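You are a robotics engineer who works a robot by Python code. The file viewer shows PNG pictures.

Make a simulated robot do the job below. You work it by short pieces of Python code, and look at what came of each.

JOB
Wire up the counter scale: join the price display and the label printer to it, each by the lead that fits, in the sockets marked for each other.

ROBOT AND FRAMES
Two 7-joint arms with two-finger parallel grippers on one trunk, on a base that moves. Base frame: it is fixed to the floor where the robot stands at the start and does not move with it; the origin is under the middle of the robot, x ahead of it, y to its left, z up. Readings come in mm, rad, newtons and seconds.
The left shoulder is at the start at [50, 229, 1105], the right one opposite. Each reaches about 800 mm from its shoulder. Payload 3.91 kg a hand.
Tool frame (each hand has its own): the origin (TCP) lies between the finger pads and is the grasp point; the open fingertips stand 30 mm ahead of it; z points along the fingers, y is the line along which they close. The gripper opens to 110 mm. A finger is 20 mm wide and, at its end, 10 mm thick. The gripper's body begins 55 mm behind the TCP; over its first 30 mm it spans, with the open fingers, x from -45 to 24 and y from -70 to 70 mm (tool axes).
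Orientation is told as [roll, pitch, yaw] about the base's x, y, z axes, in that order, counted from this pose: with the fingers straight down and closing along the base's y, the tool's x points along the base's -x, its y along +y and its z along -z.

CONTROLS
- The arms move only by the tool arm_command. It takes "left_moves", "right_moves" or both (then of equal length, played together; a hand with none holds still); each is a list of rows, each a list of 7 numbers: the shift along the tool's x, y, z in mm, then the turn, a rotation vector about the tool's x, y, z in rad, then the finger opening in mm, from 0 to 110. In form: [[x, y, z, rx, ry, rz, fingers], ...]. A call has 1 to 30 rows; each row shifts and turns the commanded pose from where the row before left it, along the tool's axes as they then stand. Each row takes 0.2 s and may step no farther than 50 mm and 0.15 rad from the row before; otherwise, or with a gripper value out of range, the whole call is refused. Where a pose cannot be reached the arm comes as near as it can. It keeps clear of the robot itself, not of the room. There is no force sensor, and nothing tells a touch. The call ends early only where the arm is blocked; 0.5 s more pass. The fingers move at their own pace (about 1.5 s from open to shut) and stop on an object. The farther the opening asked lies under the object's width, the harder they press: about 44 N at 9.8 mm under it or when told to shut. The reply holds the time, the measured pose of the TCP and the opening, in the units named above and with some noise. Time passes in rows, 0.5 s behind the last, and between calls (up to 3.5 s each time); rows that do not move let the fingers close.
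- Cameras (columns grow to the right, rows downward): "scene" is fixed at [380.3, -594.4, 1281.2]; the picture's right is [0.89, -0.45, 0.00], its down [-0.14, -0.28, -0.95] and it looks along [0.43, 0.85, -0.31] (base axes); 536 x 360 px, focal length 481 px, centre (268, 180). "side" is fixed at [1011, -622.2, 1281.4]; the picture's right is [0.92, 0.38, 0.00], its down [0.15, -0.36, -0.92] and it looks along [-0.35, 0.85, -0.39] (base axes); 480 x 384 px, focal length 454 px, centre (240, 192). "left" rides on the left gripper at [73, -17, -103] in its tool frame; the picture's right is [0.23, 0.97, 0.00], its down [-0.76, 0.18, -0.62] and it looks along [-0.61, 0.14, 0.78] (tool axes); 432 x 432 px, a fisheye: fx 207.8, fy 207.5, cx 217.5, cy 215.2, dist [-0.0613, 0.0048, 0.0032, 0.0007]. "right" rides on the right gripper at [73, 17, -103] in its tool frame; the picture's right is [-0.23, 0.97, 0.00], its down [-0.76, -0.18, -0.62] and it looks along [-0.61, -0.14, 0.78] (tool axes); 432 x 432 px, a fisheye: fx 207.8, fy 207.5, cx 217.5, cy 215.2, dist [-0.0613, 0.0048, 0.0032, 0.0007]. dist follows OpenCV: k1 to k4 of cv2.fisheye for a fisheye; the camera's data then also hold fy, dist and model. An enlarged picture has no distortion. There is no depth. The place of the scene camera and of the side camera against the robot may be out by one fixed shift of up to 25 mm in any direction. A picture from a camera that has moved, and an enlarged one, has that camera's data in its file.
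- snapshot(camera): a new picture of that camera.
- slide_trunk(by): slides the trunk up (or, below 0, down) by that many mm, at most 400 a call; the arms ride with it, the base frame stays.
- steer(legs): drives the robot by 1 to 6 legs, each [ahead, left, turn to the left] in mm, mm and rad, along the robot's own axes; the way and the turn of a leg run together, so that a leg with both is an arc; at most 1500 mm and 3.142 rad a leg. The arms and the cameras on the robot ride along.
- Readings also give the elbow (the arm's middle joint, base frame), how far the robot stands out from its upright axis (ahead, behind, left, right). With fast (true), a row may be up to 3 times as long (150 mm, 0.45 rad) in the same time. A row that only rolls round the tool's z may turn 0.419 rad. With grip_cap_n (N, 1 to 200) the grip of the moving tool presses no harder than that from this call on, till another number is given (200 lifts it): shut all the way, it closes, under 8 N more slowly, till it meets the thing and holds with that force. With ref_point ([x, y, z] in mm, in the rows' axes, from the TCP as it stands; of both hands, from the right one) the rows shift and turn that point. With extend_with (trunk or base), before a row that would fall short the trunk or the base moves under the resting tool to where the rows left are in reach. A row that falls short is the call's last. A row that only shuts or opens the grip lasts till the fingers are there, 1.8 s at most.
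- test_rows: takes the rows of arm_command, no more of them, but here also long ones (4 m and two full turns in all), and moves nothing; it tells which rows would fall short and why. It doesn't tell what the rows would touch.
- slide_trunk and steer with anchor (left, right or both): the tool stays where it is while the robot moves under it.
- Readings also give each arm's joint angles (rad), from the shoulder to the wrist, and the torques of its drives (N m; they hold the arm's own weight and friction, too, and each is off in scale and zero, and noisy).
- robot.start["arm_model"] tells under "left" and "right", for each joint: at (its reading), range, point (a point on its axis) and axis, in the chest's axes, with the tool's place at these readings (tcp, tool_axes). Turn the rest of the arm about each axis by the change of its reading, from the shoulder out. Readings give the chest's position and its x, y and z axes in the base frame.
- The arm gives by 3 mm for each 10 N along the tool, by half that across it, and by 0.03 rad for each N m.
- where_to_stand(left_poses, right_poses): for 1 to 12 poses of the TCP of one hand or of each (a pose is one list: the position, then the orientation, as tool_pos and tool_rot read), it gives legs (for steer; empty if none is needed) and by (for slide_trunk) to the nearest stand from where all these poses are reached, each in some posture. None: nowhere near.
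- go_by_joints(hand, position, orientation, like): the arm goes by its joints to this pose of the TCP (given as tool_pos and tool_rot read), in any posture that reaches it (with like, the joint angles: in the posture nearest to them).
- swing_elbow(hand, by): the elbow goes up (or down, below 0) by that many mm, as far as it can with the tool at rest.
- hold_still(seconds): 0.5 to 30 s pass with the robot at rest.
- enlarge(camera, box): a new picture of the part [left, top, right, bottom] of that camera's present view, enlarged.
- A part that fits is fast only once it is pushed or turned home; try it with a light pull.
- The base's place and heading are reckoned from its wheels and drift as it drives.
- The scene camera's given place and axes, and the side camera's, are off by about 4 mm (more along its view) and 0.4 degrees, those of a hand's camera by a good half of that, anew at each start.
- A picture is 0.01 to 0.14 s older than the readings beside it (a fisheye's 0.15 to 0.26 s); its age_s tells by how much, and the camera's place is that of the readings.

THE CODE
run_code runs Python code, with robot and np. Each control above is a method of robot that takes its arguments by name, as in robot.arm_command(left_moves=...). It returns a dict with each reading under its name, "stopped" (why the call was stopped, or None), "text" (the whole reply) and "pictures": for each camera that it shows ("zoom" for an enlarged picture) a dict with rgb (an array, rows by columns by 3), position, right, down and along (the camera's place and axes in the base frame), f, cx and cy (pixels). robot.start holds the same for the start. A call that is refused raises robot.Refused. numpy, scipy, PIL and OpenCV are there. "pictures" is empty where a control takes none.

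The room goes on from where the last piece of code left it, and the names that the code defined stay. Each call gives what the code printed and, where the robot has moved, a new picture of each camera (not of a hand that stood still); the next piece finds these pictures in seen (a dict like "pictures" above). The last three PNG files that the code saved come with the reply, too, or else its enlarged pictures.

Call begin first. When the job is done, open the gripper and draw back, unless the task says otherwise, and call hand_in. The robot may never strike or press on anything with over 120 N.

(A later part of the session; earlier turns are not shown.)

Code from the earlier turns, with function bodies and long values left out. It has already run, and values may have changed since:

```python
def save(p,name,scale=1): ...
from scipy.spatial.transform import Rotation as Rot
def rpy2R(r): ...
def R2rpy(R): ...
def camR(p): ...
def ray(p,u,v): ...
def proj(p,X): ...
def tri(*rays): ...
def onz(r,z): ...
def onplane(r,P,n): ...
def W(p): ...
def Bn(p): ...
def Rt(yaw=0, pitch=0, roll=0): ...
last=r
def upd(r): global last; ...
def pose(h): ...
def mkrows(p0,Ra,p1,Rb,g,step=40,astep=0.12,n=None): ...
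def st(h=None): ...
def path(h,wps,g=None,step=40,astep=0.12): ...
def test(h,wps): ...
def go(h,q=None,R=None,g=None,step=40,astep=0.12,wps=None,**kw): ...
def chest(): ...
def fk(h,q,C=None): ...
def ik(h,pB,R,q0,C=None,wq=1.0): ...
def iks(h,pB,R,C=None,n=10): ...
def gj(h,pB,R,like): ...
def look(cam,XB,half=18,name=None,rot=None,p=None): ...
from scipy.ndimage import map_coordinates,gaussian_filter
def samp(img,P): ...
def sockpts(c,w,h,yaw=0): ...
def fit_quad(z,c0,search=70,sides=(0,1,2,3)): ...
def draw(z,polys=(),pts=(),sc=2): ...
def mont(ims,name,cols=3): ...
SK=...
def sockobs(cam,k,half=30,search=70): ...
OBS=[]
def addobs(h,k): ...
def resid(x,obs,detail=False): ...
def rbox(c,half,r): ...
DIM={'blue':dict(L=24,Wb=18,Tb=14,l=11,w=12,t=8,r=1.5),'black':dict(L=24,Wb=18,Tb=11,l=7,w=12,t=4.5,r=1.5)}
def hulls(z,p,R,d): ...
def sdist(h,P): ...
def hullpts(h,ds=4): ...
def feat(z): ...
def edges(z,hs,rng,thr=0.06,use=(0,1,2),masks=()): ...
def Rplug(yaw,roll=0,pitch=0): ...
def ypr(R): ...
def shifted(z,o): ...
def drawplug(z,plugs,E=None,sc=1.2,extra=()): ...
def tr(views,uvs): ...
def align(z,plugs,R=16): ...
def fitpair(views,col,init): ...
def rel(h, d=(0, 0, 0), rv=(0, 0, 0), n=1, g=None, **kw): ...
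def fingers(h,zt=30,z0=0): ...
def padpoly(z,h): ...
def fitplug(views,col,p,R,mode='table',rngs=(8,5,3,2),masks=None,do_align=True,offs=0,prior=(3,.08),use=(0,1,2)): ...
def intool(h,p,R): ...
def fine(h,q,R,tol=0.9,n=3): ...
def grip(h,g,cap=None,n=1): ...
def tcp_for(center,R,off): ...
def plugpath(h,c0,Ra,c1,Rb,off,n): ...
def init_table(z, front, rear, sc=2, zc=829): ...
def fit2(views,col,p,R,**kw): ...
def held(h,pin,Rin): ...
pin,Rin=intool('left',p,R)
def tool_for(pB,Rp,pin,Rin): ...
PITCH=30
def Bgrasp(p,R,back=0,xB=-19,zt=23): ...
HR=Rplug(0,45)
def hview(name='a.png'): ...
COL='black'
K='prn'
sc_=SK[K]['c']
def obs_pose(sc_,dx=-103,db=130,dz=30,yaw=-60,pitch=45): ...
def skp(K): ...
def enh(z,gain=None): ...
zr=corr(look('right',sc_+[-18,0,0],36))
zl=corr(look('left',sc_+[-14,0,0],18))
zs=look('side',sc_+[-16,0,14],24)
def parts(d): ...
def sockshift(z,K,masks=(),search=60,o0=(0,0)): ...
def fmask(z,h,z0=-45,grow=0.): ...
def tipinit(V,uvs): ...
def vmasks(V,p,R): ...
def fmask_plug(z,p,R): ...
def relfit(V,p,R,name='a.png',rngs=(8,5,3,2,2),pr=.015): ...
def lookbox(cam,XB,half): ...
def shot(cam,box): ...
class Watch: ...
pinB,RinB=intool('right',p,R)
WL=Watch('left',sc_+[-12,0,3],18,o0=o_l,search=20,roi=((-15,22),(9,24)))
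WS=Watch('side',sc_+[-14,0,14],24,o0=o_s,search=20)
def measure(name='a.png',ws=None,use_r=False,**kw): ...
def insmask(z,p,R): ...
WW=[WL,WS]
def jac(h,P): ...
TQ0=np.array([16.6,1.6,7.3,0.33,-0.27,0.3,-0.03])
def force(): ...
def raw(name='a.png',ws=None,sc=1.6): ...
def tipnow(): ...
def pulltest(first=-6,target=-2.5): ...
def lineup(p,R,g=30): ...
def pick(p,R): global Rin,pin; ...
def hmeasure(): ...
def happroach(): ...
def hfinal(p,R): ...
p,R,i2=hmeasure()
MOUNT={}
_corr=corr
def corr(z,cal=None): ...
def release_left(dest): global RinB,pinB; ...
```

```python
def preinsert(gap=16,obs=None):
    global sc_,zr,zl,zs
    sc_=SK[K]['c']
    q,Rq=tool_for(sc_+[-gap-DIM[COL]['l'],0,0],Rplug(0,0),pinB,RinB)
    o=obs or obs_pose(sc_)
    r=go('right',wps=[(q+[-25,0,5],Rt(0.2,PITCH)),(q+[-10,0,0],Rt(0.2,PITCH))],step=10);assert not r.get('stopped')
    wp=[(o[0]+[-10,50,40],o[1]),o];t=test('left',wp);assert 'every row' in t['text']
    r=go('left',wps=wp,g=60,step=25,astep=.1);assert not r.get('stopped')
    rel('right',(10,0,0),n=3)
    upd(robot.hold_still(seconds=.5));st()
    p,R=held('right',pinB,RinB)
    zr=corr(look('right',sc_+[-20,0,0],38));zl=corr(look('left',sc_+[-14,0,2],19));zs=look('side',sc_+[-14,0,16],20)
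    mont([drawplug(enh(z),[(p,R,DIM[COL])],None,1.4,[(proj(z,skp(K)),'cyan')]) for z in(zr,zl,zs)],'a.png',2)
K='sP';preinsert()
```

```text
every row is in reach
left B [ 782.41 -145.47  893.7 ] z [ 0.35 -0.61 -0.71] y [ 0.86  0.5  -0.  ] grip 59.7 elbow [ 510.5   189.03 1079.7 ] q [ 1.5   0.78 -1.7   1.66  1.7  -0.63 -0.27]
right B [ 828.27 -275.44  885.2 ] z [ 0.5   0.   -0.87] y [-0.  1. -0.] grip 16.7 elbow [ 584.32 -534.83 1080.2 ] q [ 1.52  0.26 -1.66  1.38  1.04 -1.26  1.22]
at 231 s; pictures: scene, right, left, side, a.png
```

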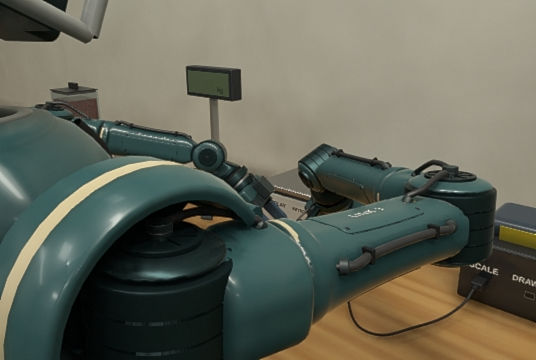

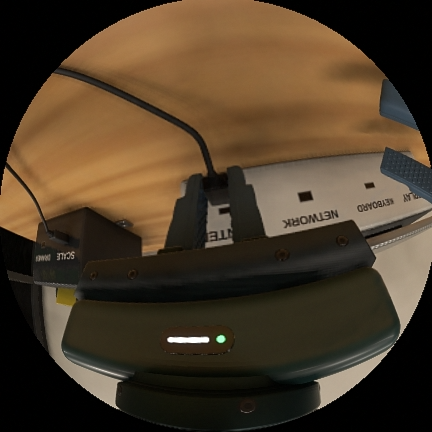

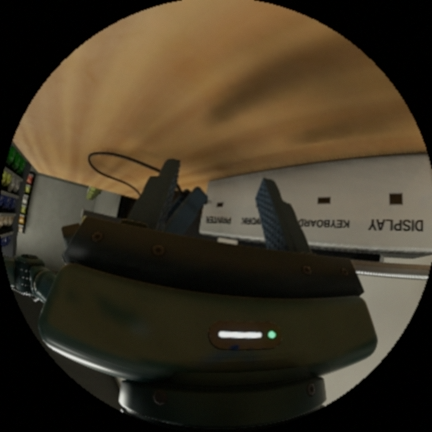

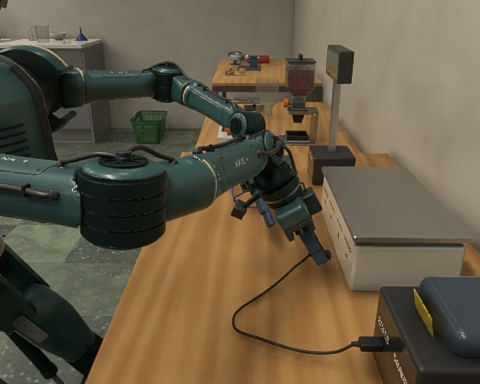

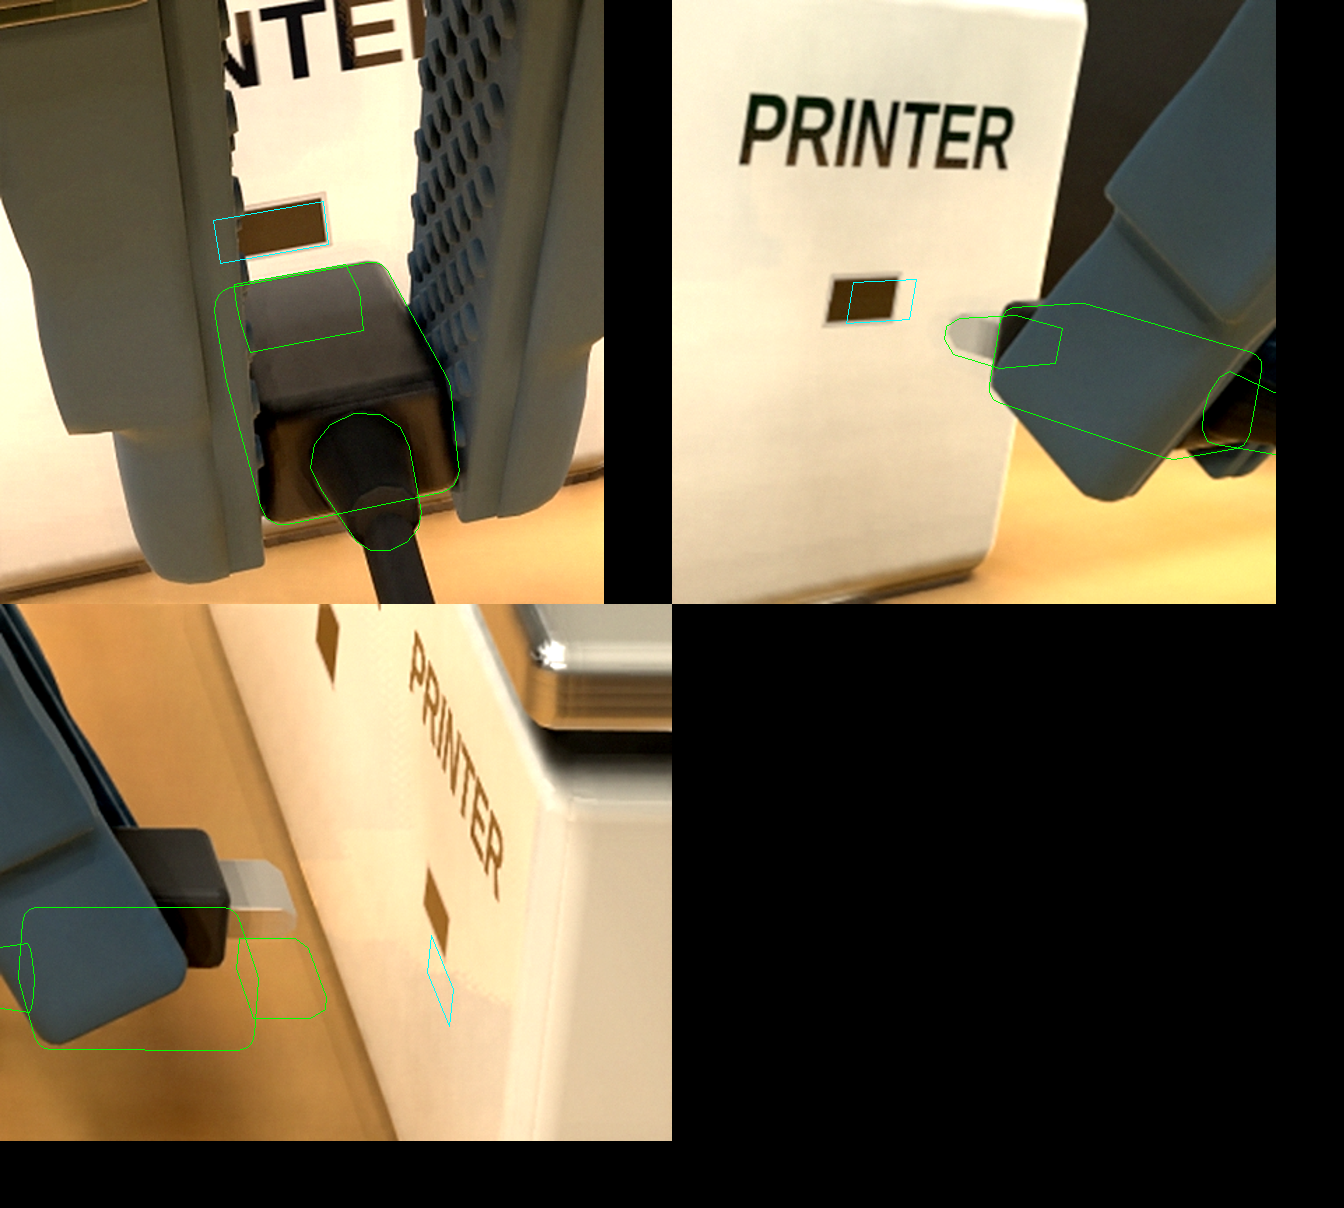

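```python
def search3(V,p,R,rng=6,masks=None):
    g=np.arange(-rng,rng+.01,.4);D3=np.stack(np.meshgrid(g,g,g,indexing='ij'),-1).reshape(-1,3);tot=0
    for z in V:
        F=feat(z);hs=hulls(z,p,R,DIM[COL]);ms=fmask_plug(z,p,R)+insmask(z,p,R);PP=[];NN=[];hh,ww=z['rgb'].shape[:2]
        for k in range(3):
            P,N=hullpts(hs[k],3);ok=(P[:,0]>3)&(P[:,1]>3)&(P[:,0]<ww-3)&(P[:,1]<hh-3)
            for j in range(3):
                if j!=k: ok&=sdist(hs[j],P)>2
            for m in ms: ok&=sdist(m,P)>2
            PP.append(P[ok]);NN.append(N[ok])
        P=np.concatenate(PP);N=np.concatenate(NN)
        J=np.stack([proj(z,p+W(e))-proj(z,p) for e in np.eye(3)],1);S2=D3@J.T;Rr=int(np.abs(S2).max())+2
        gg=np.arange(-Rr,Rr+1,1.);D=np.stack(np.meshgrid(gg,gg),-1).reshape(-1,1,2)
        sc=np.sqrt(np.minimum(np.sqrt(sum((samp(f,D+P+1.5*N)-samp(f,D+P-1.5*N))**2 for f in F)),.4)).mean(1).reshape(len(gg),len(gg))
        tot=tot+map_coordinates(sc,[S2[:,1]+Rr,S2[:,0]+Rr],order=1)
    return p+W(D3[tot.argmax()])
def first_measure(os=(0,-48),side=True):
    global pinB,RinB,WL,WS,WW,TQ0,p,R
    p,R=held('right',pinB,RinB)
    o_l=sockshift(zl,K,search=40);o_r=sockshift(zr,K,masks=fmask(zr,'right'),search=25)
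    V=[shifted(zr,o_r),shifted(zl,o_l)]
    if side: o_s=sockshift(zs,K,search=30,o0=os);V.append(shifted(zs,o_s));print(o_s)
    print(o_l,o_r)
    p=search3(V,p,R);p,R,tip=relfit(V,p,R,name=None,rngs=(4,3,2),pr=.006)
    mont([drawplug(enh(z),[(p,R,DIM[COL])],edges(z,hulls(z,p,R,DIM[COL]),2,masks=fmask_plug(z,p,R)),1.4,[(proj(z,skp(K)),'cyan')]) for z in V],'a.png',2)
    pinB,RinB=intool('right',p,R);print(pinB)
    WL=Watch('left',sc_+[-14,0,2],19,o0=o_l,search=12,roi=((0,26),(9,24)));WW=[WL]
    if side: WS=Watch('side',sc_+[-14,0,16],20,o0=o_s,search=12);WW.append(WS)
    TQ0=np.array(last['right_joint torques']);return tip
tip=first_measure()
```

```text
[ -2.9 -49.2]
[-13.4  -1.3] [-1.6 -1.6]
tip rel socket [-19.11   0.68   1.36] ypr [-0.11 -0.13 -0.7 ]
[-15.47  -0.24  30.63]
at 231 s; pictures: a.png
```

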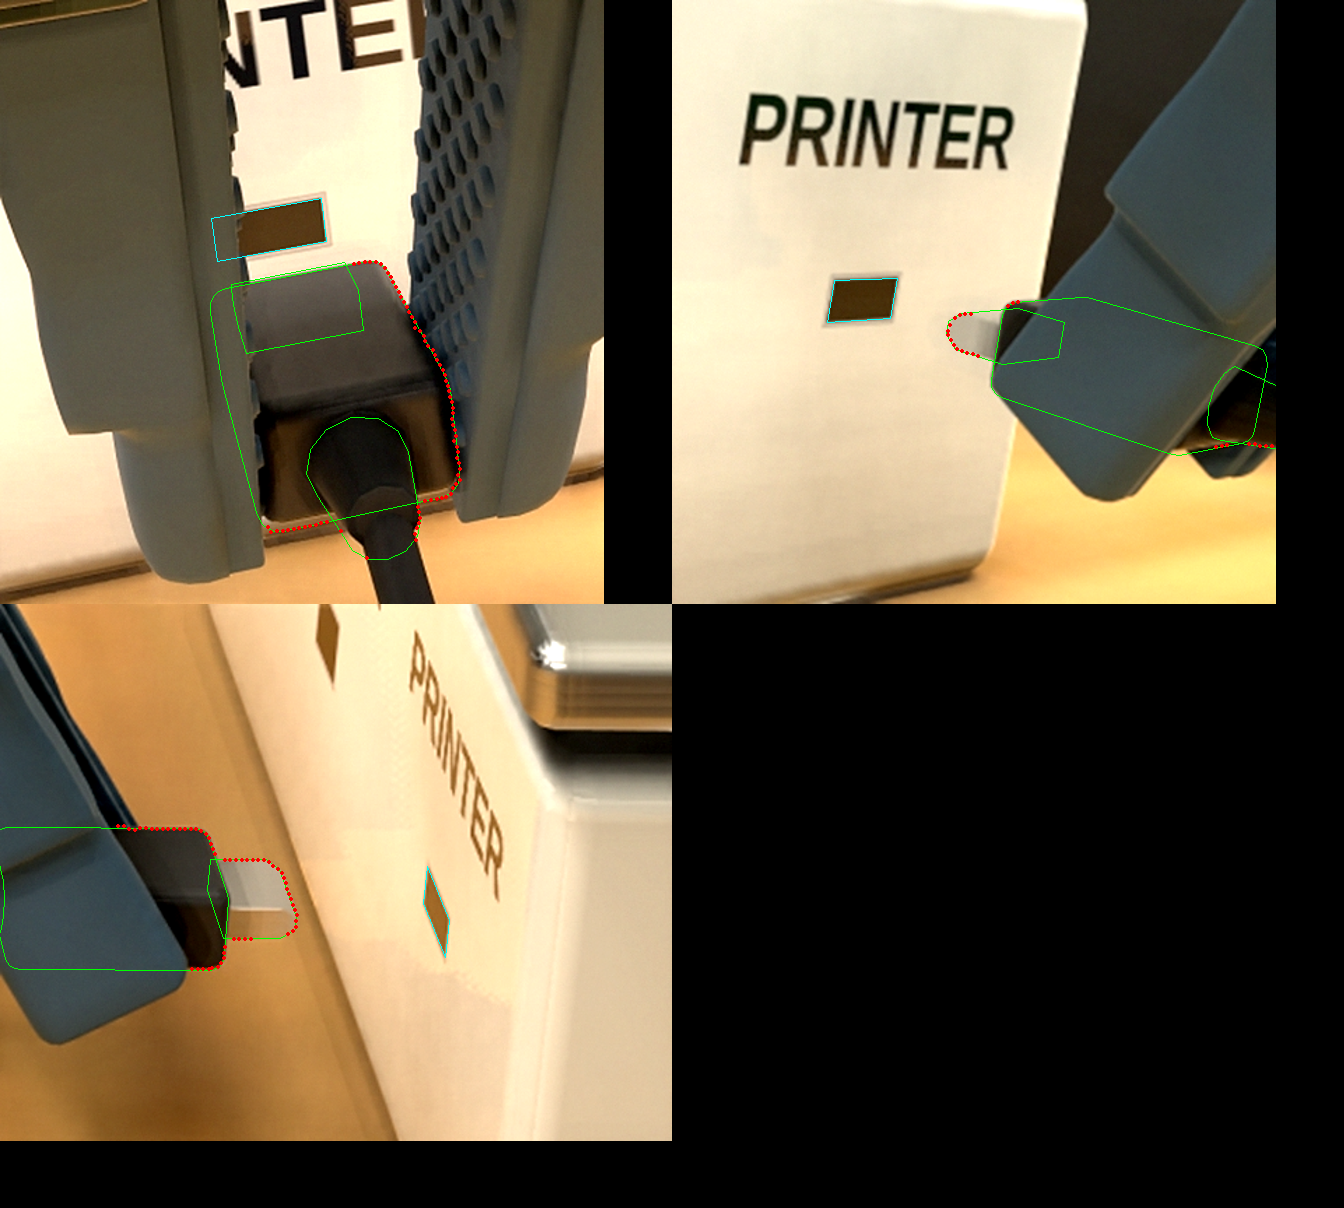

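```python
def step(d,name='a.png',n=None):
    global p,R,TQ0
    r=rel('right',d,n=n or max(2,int(np.linalg.norm(d)/3)));assert not r.get('stopped');upd(robot.hold_still(seconds=.5))
    p=p+W(d);V=[w.get() for w in WW];print('shift',[(w.d,round(float(w.q),2)) for w in WW],'pred',Bn(p+DIM[COL]['l']*R[:,0])-SK[K]['c'])
    R_=R.copy()
    for rr in((5,3,2),(2,2)):
        ms=[fmask_plug(z,p,R)+insmask(z,p,R) for z in V]
        p,R,off,E=fitplug(V,COL,p,R_,mode='free',masks=ms,do_align=False,prior=(5,.002),rngs=rr)
    tip=Bn(p+DIM[COL]['l']*R[:,0])-SK[K]['c'];print('tip rel socket',tip,'ypr',ypr(R),'F',force())
    if name: mont([drawplug(enh(z),[(p,R,DIM[COL])],e,1.6,[(proj(z,skp(K)),'cyan')]) for z,e in zip(V,E)],name,2)
    return tip
tip=step((15,-.7,-1.4))
```

```text
shift [(array([-0.59,  0.26]), 0.97), (array([-0.01,  0.03]), 0.99)] pred [-4.11 -0.02 -0.04]
tip rel socket [-4.39  0.02  0.26] ypr [-0.26 -0.06 -0.84] F [0.29 0.19 0.04]
at 233 s; pictures: scene, right, side, a.png
```

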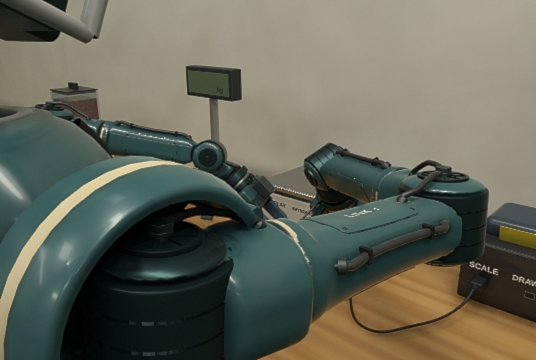

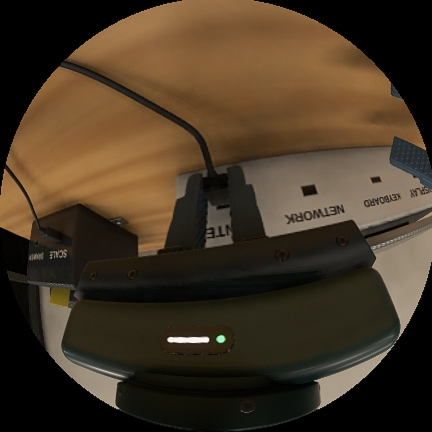

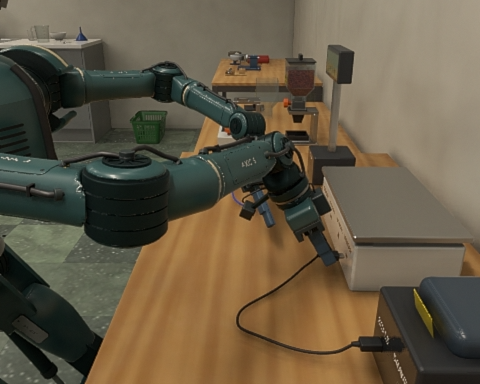

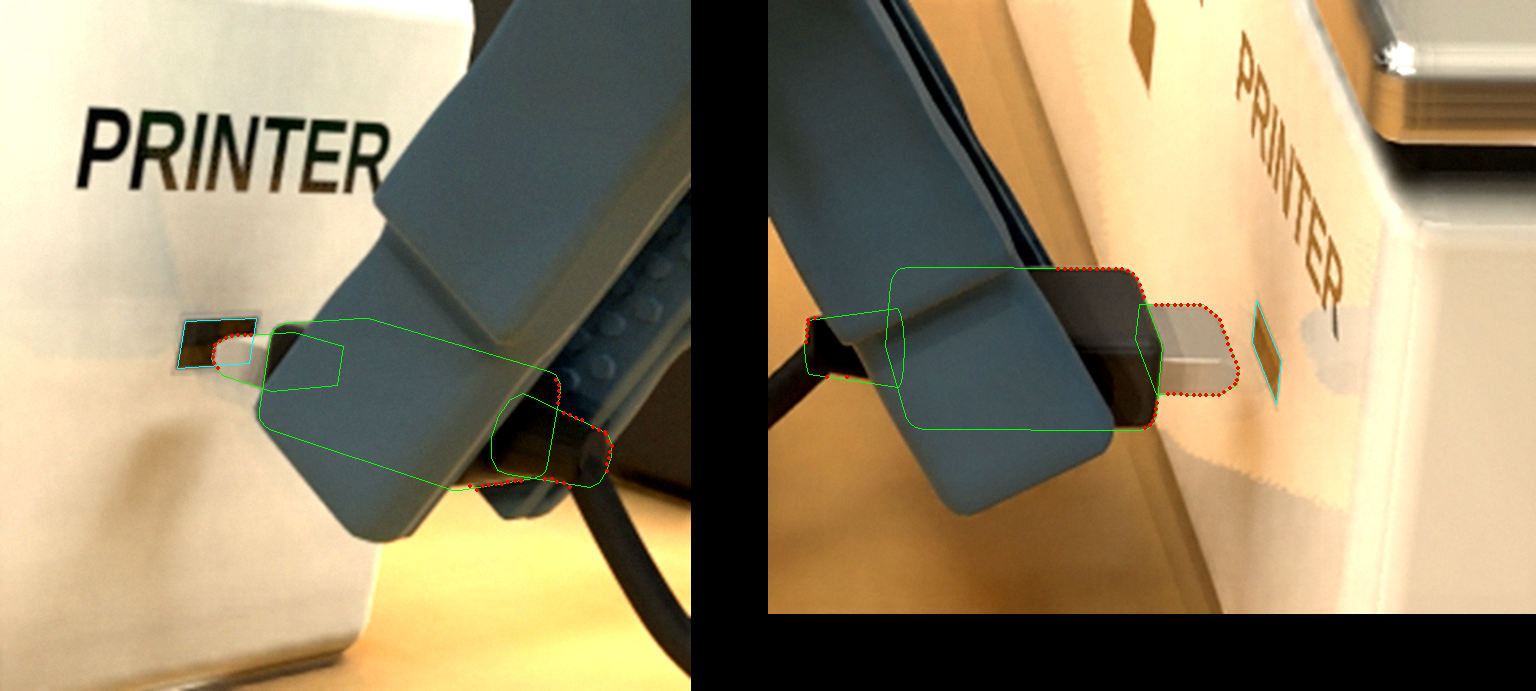

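```python
tip=step((4,0,-.2),None)
TQ0=np.array(last['right_joint torques'])
def push(n,d=2.5,fmax=16):
    ims=[]
    for i in range(n):
        r=rel('right',(d,0,0),n=2);F=force();print(i,tipnow(),'F',F);ims.append(draw(enh(WW[-1].get()),sc=1.1))
        if F[0]>fmax or r.get('stopped'): break
    mont(ims,'a.png',3)
if abs(tip[1])<.45 and abs(tip[2])<.5: push(8)
```

```text
shift [(array([-0.68,  0.3 ]), 0.98), (array([ 0.03, -0.02]), 0.92)] pred [-0.39  0.02  0.06]
tip rel socket [ 0.1   0.51 -0.11] ypr [-0.31  0.04 -0.96] F [ 0.32  0.3  -1.83]
at 234 s; pictures: scene, right, side, 502_zoom.png, 503_zoom.png
```

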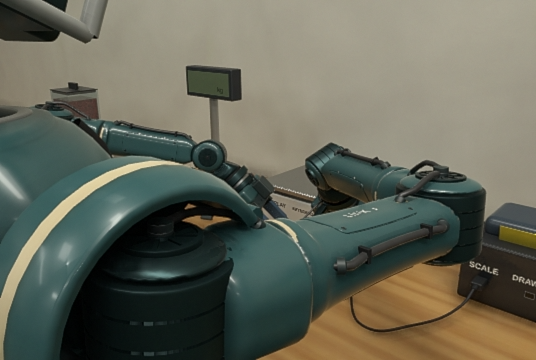

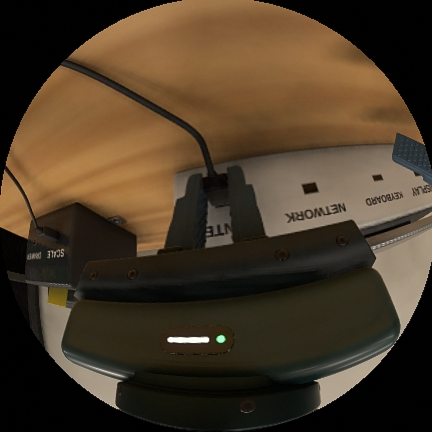

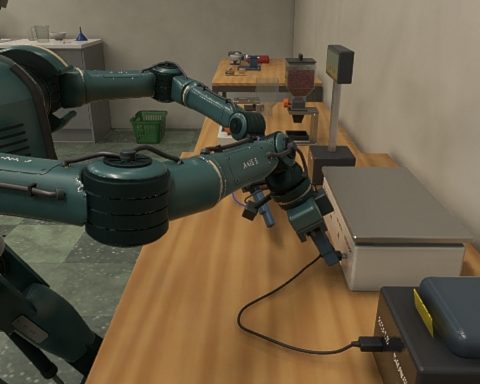

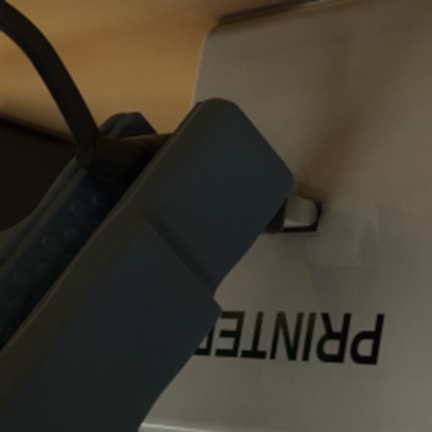

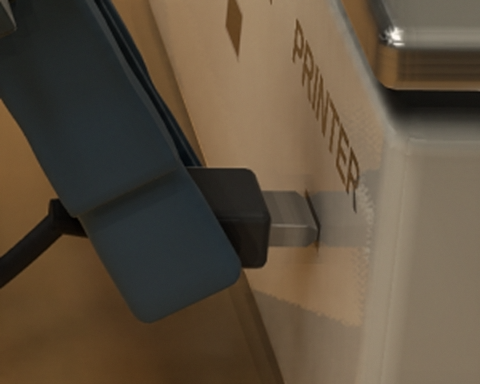

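```python
rel('right',(0,-.2,0));push(8)
```

```text
0 [ 0.77 -0.74  0.75] F [ 2.84 -0.35  0.34]
1 [ 2.22 -0.28  0.25] F [ 6.37 -0.16 -0.44]
2 [ 4.24 -0.26  0.5 ] F [ 8.31  0.1  -0.33]
3 [ 6.45 -0.6   0.04] F [8.58 0.41 0.02]
4 [ 8.59 -1.08 -0.68] F [ 9.77  0.54 -0.18]
5 [ 8.53 -1.12 -0.69] F [13.04  1.08 -0.43]
6 [ 8.54 -1.17 -0.81] F [19.78  1.66 -1.66]
at 238 s; pictures: scene, right, side, a.png
```

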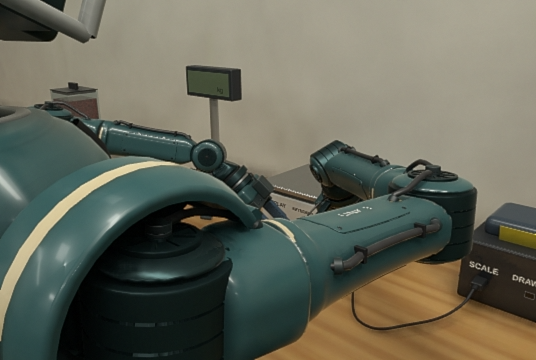

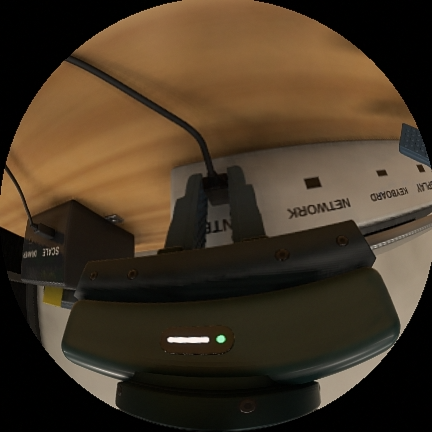

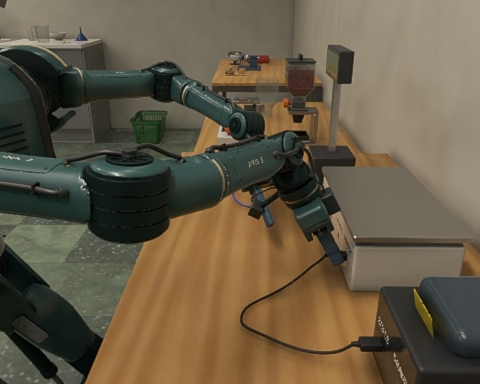

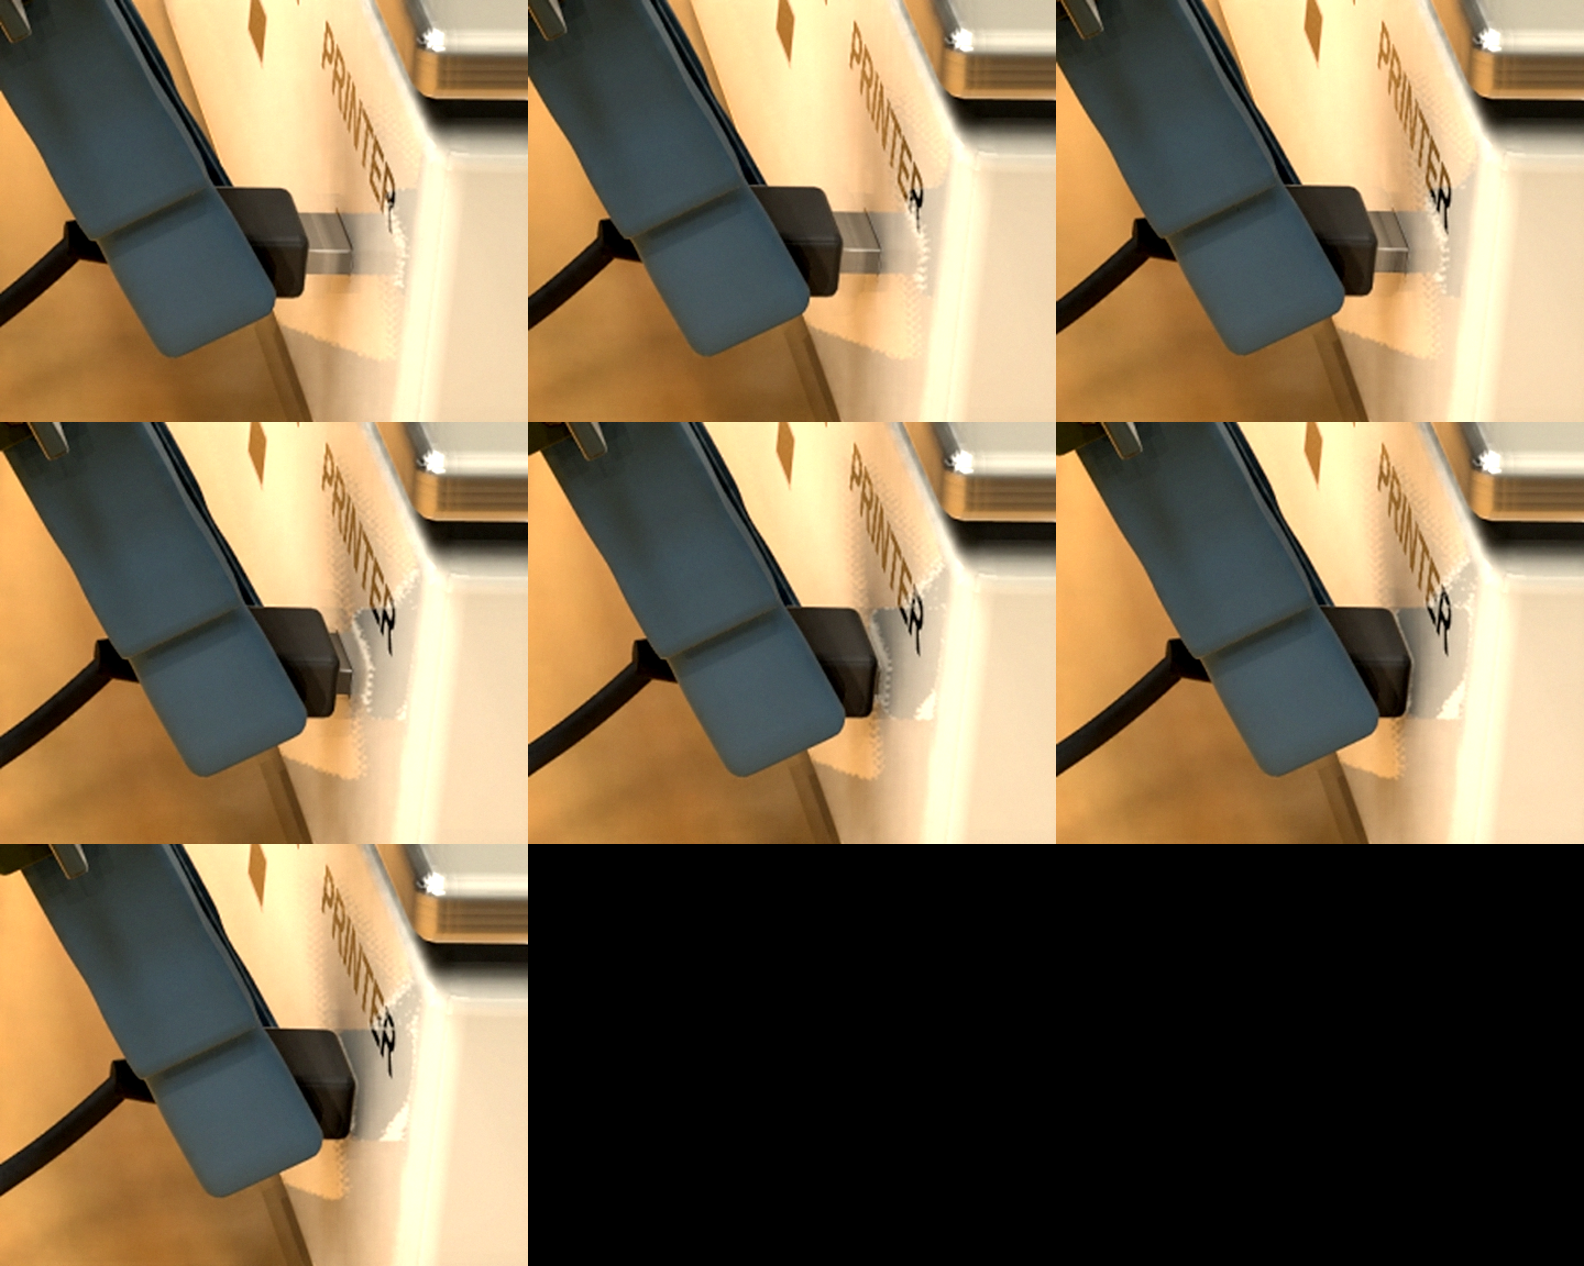

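```python
def finish():
    ims=[draw(enh(WW[-1].get()),sc=1.2)]
    tot=pulltest(-5.5,-2.0);upd(robot.hold_still(seconds=.5));print('pull',force())
    ims.append(draw(enh(WW[-1].get()),sc=1.2))
    rel('right',(7,0,0),n=4);print(force());rel('right',(-5,0,0),n=3);print(force())
    grip('right',34,None,2);print(last['right_grip_width'])
    tp,tR=pose('right');go('right',Bn(tp-45*tR[:,2]),tR,step=10)
    ims+=[draw(enh(w.get()),sc=1.3) for w in WW];mont(ims,'a.png',2)
finish()
```

```text
[ 8.62 -1.15 -0.7 ] [8.48 0.22 0.11]
-6.5 [ 8.66 -1.08 -0.63] [5.75 0.24 1.27]
-7.5 [ 8.57 -1.17 -0.65] [ 4.05 -0.23  1.59]
-8.5 [ 8.61 -1.06 -0.68] [ 2.16 -1.02  0.88]
-9.5 [ 8.65 -1.23 -0.52] [-1.13 -1.82  1.92]
-10.5 [ 8.55 -1.19 -0.62] [-3.83 -1.91  2.89]
pull [-4.68 -2.08  2.56]
[11.64  0.02 -0.85]
[ 2.13 -1.27  1.08]
33.4
at 246 s; pictures: scene, right, side, a.png
```

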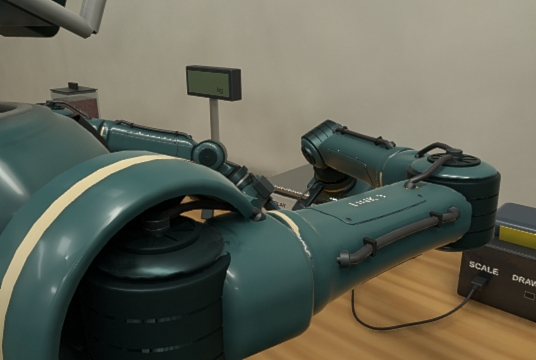

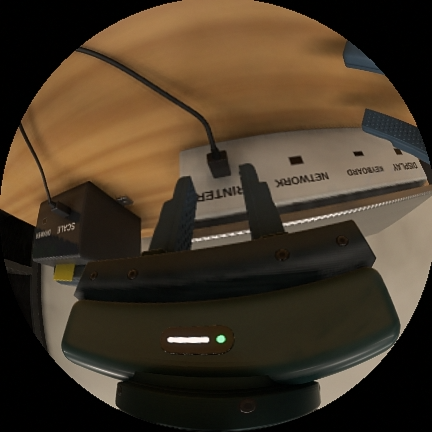

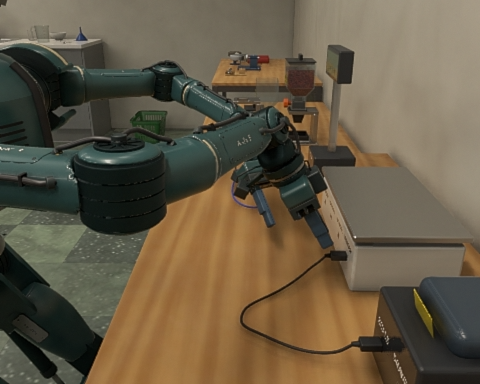

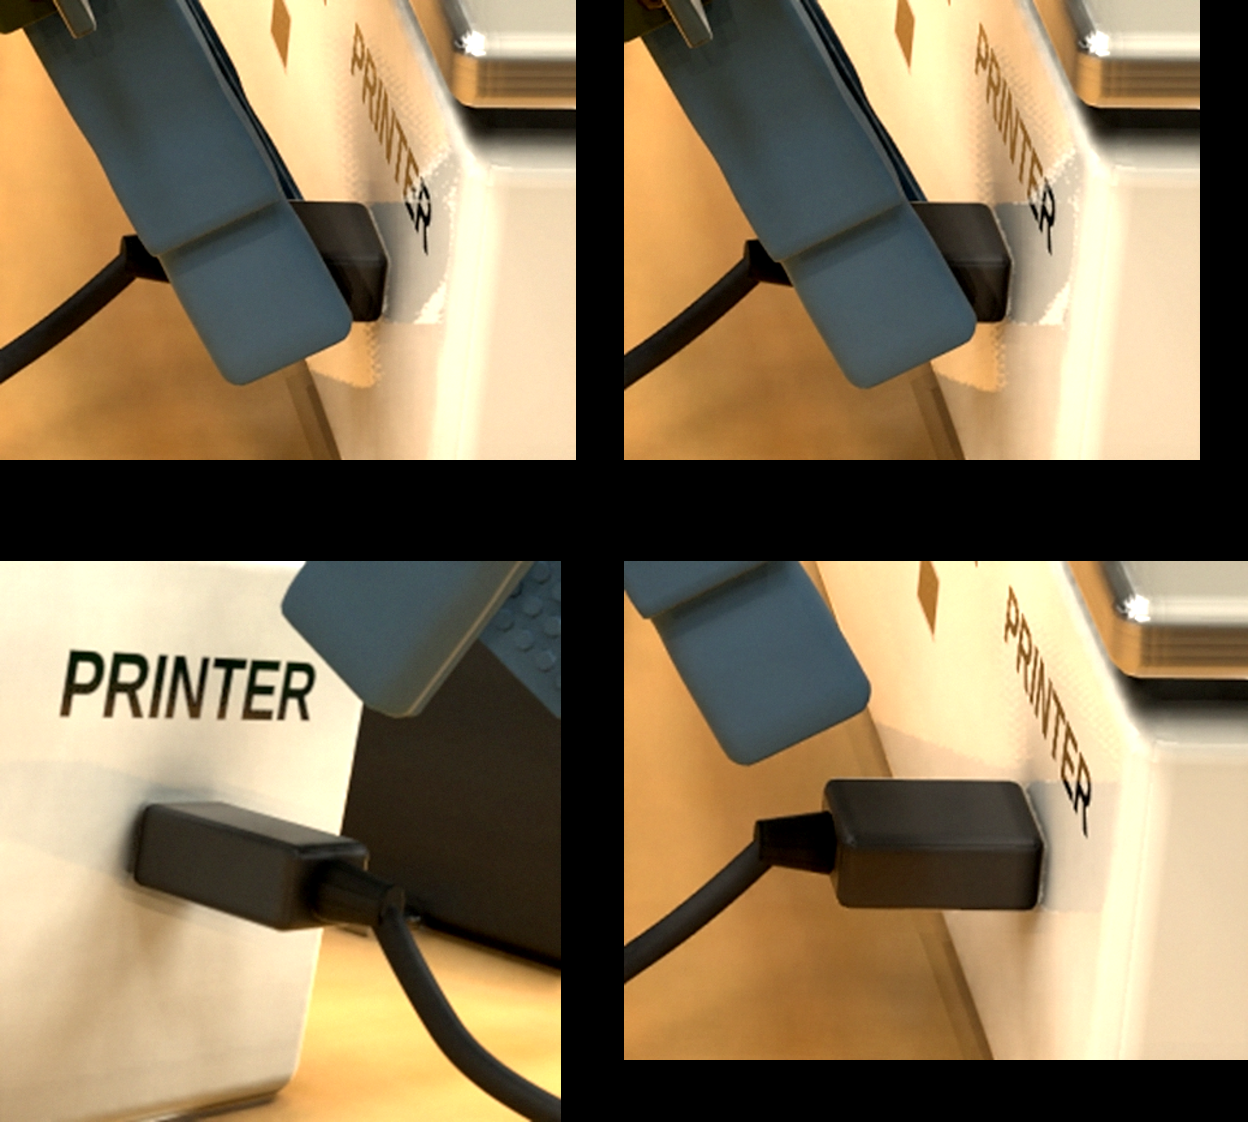

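```python
go('right',[690,-400,1000],Rt(0,20))
go('left',wps=[([735,-90,960],Rt(-50,35)),([680,-90,1000],Rt(0,10))],g=40)
r=upd(robot.steer(legs=[[0,415,0]]));print(r['text']);st()
```

```text
t: 254.3
left_tool_pos: [514.5, 547.8, 999.4]
left_tool_rot: [0.004, -0.175, 0.372]
left_grip_width: 39.5
left_joint angles: [1.984, 0.726, -1.796, 1.911, 1.716, -1.454, 1.15]
left_joint torques: [11.95, -2.58, 6.59, -1.91, -0.2, 0.06, -0.02]
left_elbow: [249.9, 731.0, 1193.6]
right_tool_pos: [638.4, 263.5, 1000.2]
right_tool_rot: [-0.001, -0.351, 0.378]
right_grip_width: 33.4
right_joint angles: [1.737, 0.773, -1.501, 2.007, 1.424, -1.576, 1.232]
right_joint torques: [13.47, 0.23, 6.71, -1.84, -0.24, 0.11, -0.1]
right_elbow: [576.1, -61.0, 1139.8]
trunk travel left (down, up): [-320.0, 183.0]
robot x, y, heading: [153.2, 235.4, 0.377]
stands out: [485.0, 295.0, 484.0, 492.0]
chest position: [153.5, 236.0, 1098.8]
chest axes: [[0.9287, 0.371, 0.0], [-0.371, 0.9287, 0.0003], [0.0001, -0.0003, 1.0]]
left B [681.31 317.2  999.4 ] z [ 0.17  0.   -0.98] y [0.01 1.   0.  ] grip 39.5 elbow [ 503.8   585.66 1193.6 ] q [ 1.98  0.73 -1.8   1.91  1.72 -1.45  1.15]
right B [ 690.6     7.22 1000.2 ] z [ 0.34 -0.   -0.94] y [ 0.  1. -0.] grip 33.4 elbow [ 512.11 -270.85 1139.8 ] q [ 1.74  0.77 -1.5   2.01  1.42 -1.58  1.23]
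at 254 s; pictures: scene, right, left, side
```

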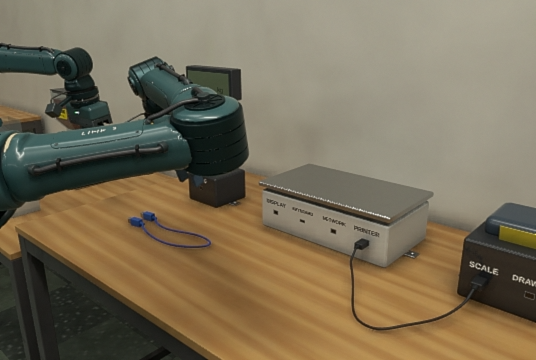

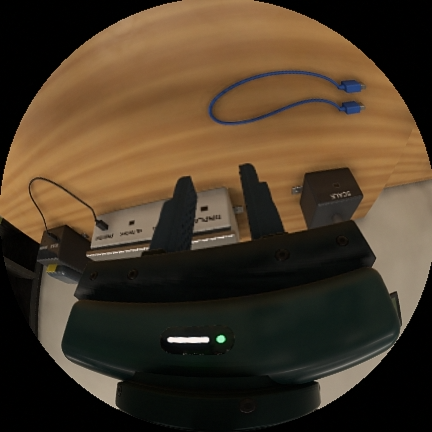

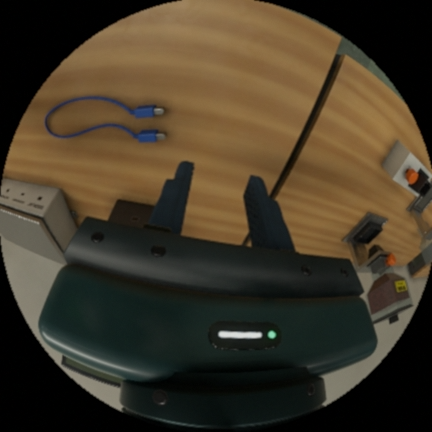

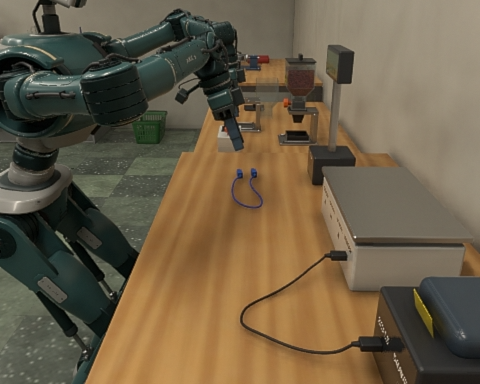

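```python
COL='blue';DIM['blue'].update(ch=2.0,cd=2.2)
go('right',[700,-46,960],Rt(0,40),g=80);upd(robot.hold_still(seconds=.5))
K='sD';z=corr(look('right',SK[K]['c'],30));o=sockshift(z,K,search=80);X=Bn(onplane(ray(z,*proj(shifted(z,o),W(SK[K]['c']))),W(SK[K]['c']),W([1,0,0])));print(X-SK[K]['c'])
i1=draw(z,[(proj(shifted(z,o),skp(K)),'cyan')],sc=1.4)
go('right',[660,-120,1000],Rt(0,25),g=34)
z0=corr(look('left',[718,222,828],32))
p,R=W([733.25,237.68,829]),Rplug(99.3,90)
p,R,off,E=fit2([z0],COL,p,R,do_align=50);print(Bn(p),ypr(R))
mont([i1,drawplug(z0,[(p,R,DIM[COL])],E[0],1.4)],'a.png')
ga=Bn(p+3*R[:,0]);ga[2]=890
t=test('left',[(ga,Rt(99,0)),(ga-[0,0,36],Rt(99,0))])
```

```text
[ 0.   -2.38  1.85]
[736.33 237.9  828.88] [98.9   0.12 88.9 ]
every row is in reach
at 257 s; pictures: scene, right, side, a.png
```

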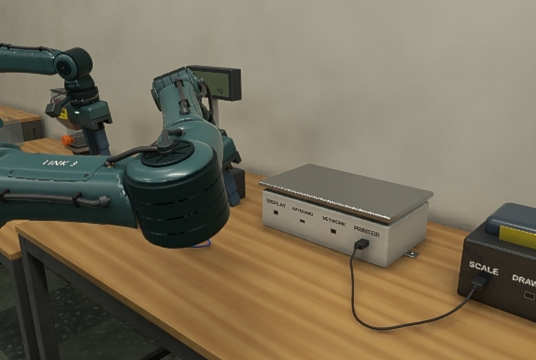

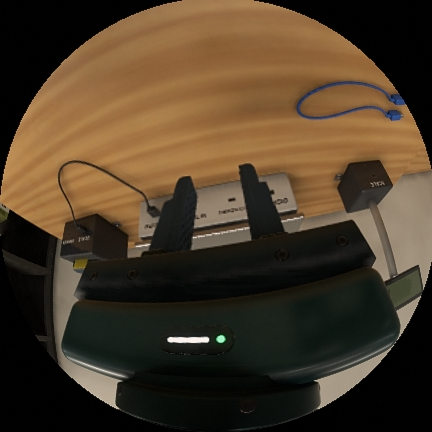

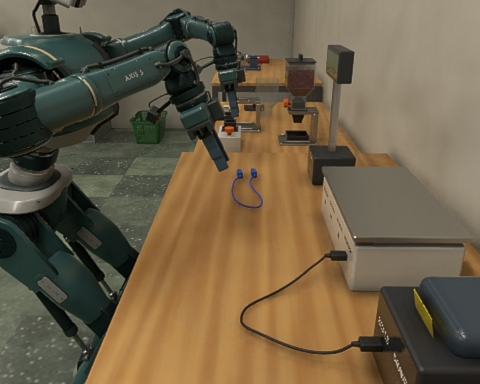

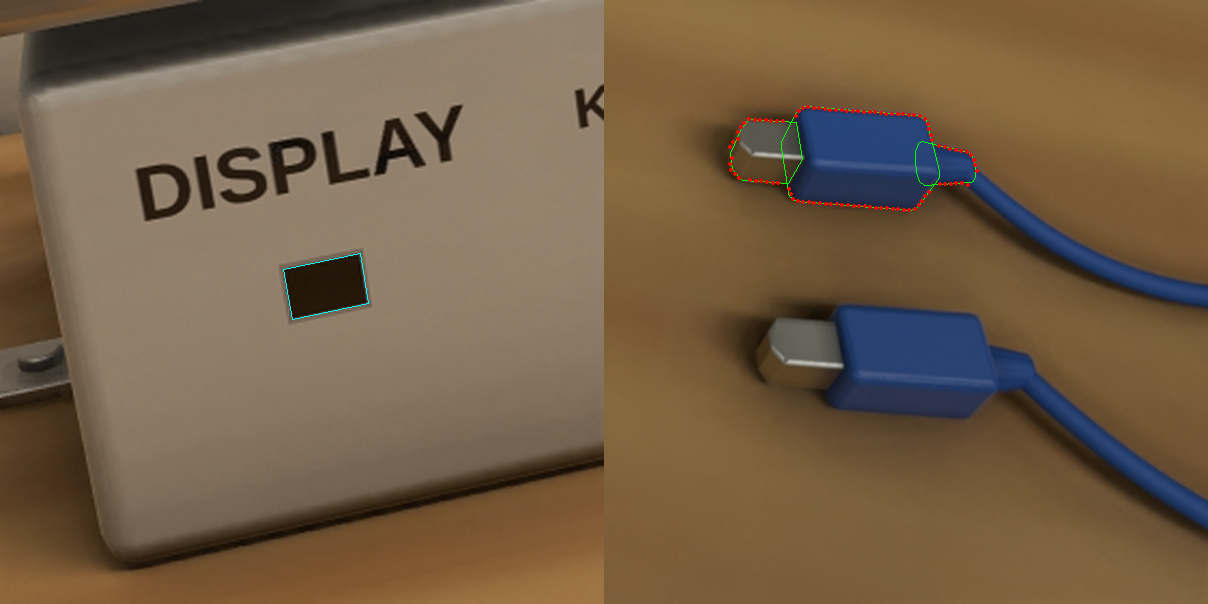

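```python
go('left',[730,245,940],Rt(99,0),g=28,step=25)
p,R=lineup(p,R,g=28)
```

```text
[736.56 235.06 828.65] [99.27  0.09 90.37] [ 5.64  1.54 60.84]
[736.53 234.18 828.45] [99.29  0.24 90.45] [ 3.6   0.36 38.95]
left B [736.31 237.75 867.4 ] z [-0.  0. -1.] y [-0.99 -0.16  0.  ] grip 27.7 elbow [ 576.95  481.06 1144.1 ] q [ 1.73  0.34 -1.95  1.46  1.76 -1.27  2.79]
at 265 s; pictures: scene, left, side, a.png
```

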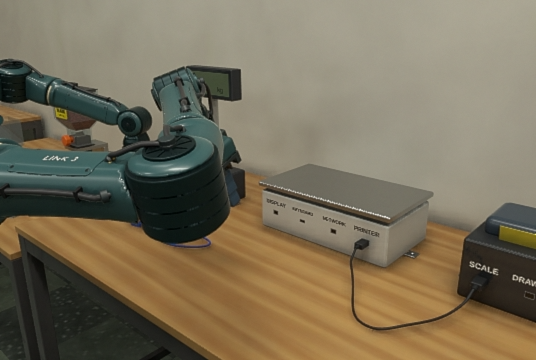

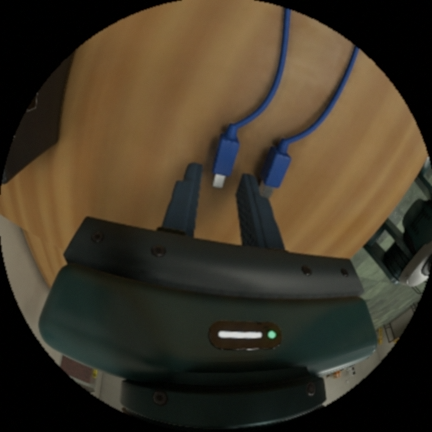

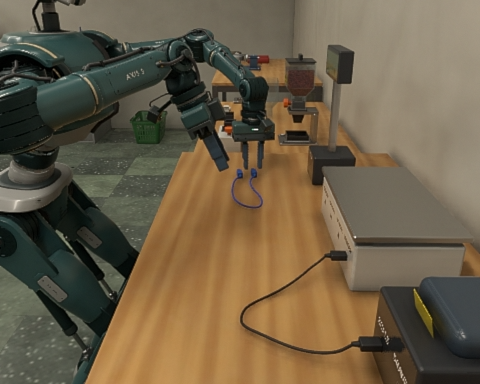

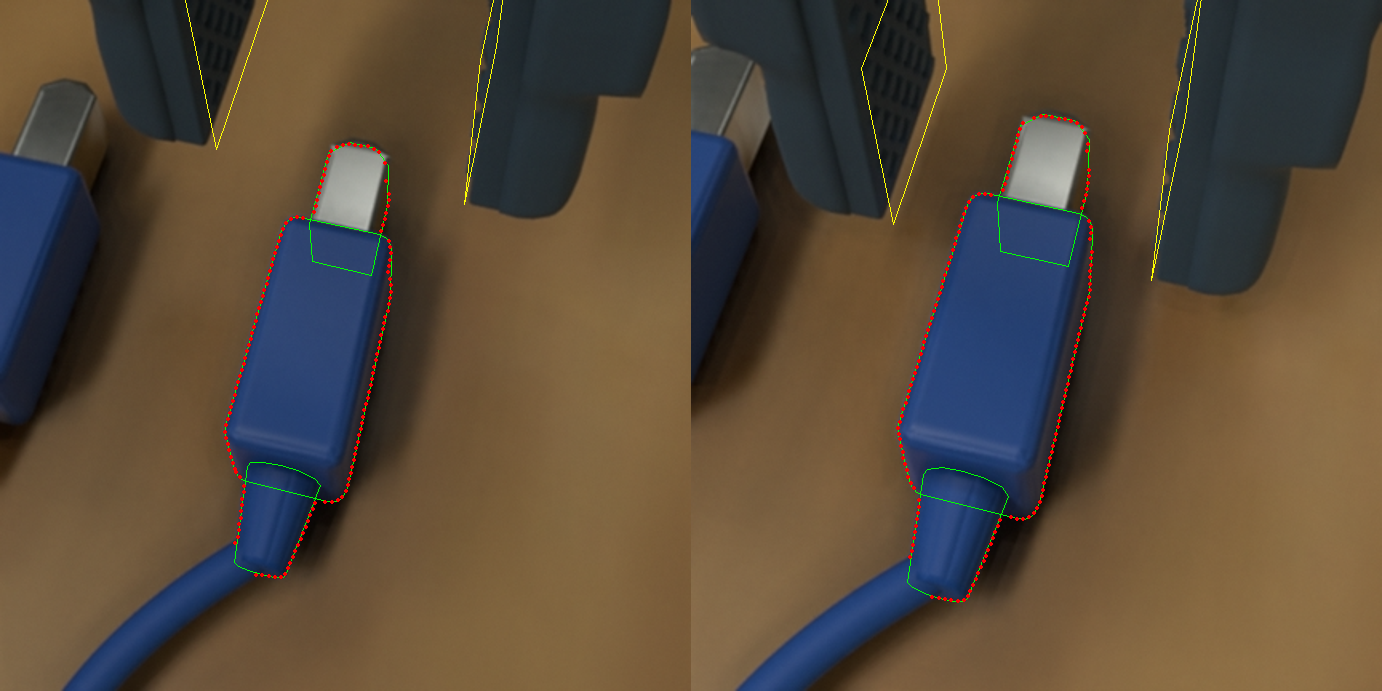

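```python
pick(p,R)
HP=np.array([750,20,910.])
wp=[tool_for([775,170,880],Rplug(70,90),pin,Rin),tool_for([780,80,895],Rplug(35,90),pin,Rin),tool_for([760,25,905],Rplug(0,80),pin,Rin),tool_for(HP,HR,pin,Rin)]
t=test('left',wp)
```

```text
left B [734.58 238.01 855.  ] z [-0.  0. -1.] y [-0.99 -0.16  0.  ] grip 27.7 elbow [ 578.92  477.9  1136.1 ] q [ 1.71  0.34 -1.96  1.45  1.75 -1.25  2.79]
[ 4.12 -1.33 26.55]
in tool [ 3.36 -0.82 27.57]
12.8
[ 2.79  0.26 25.87] [99.72 -0.59 90.98]
every row is in reach
at 268 s; pictures: scene, left, side, a.png
```

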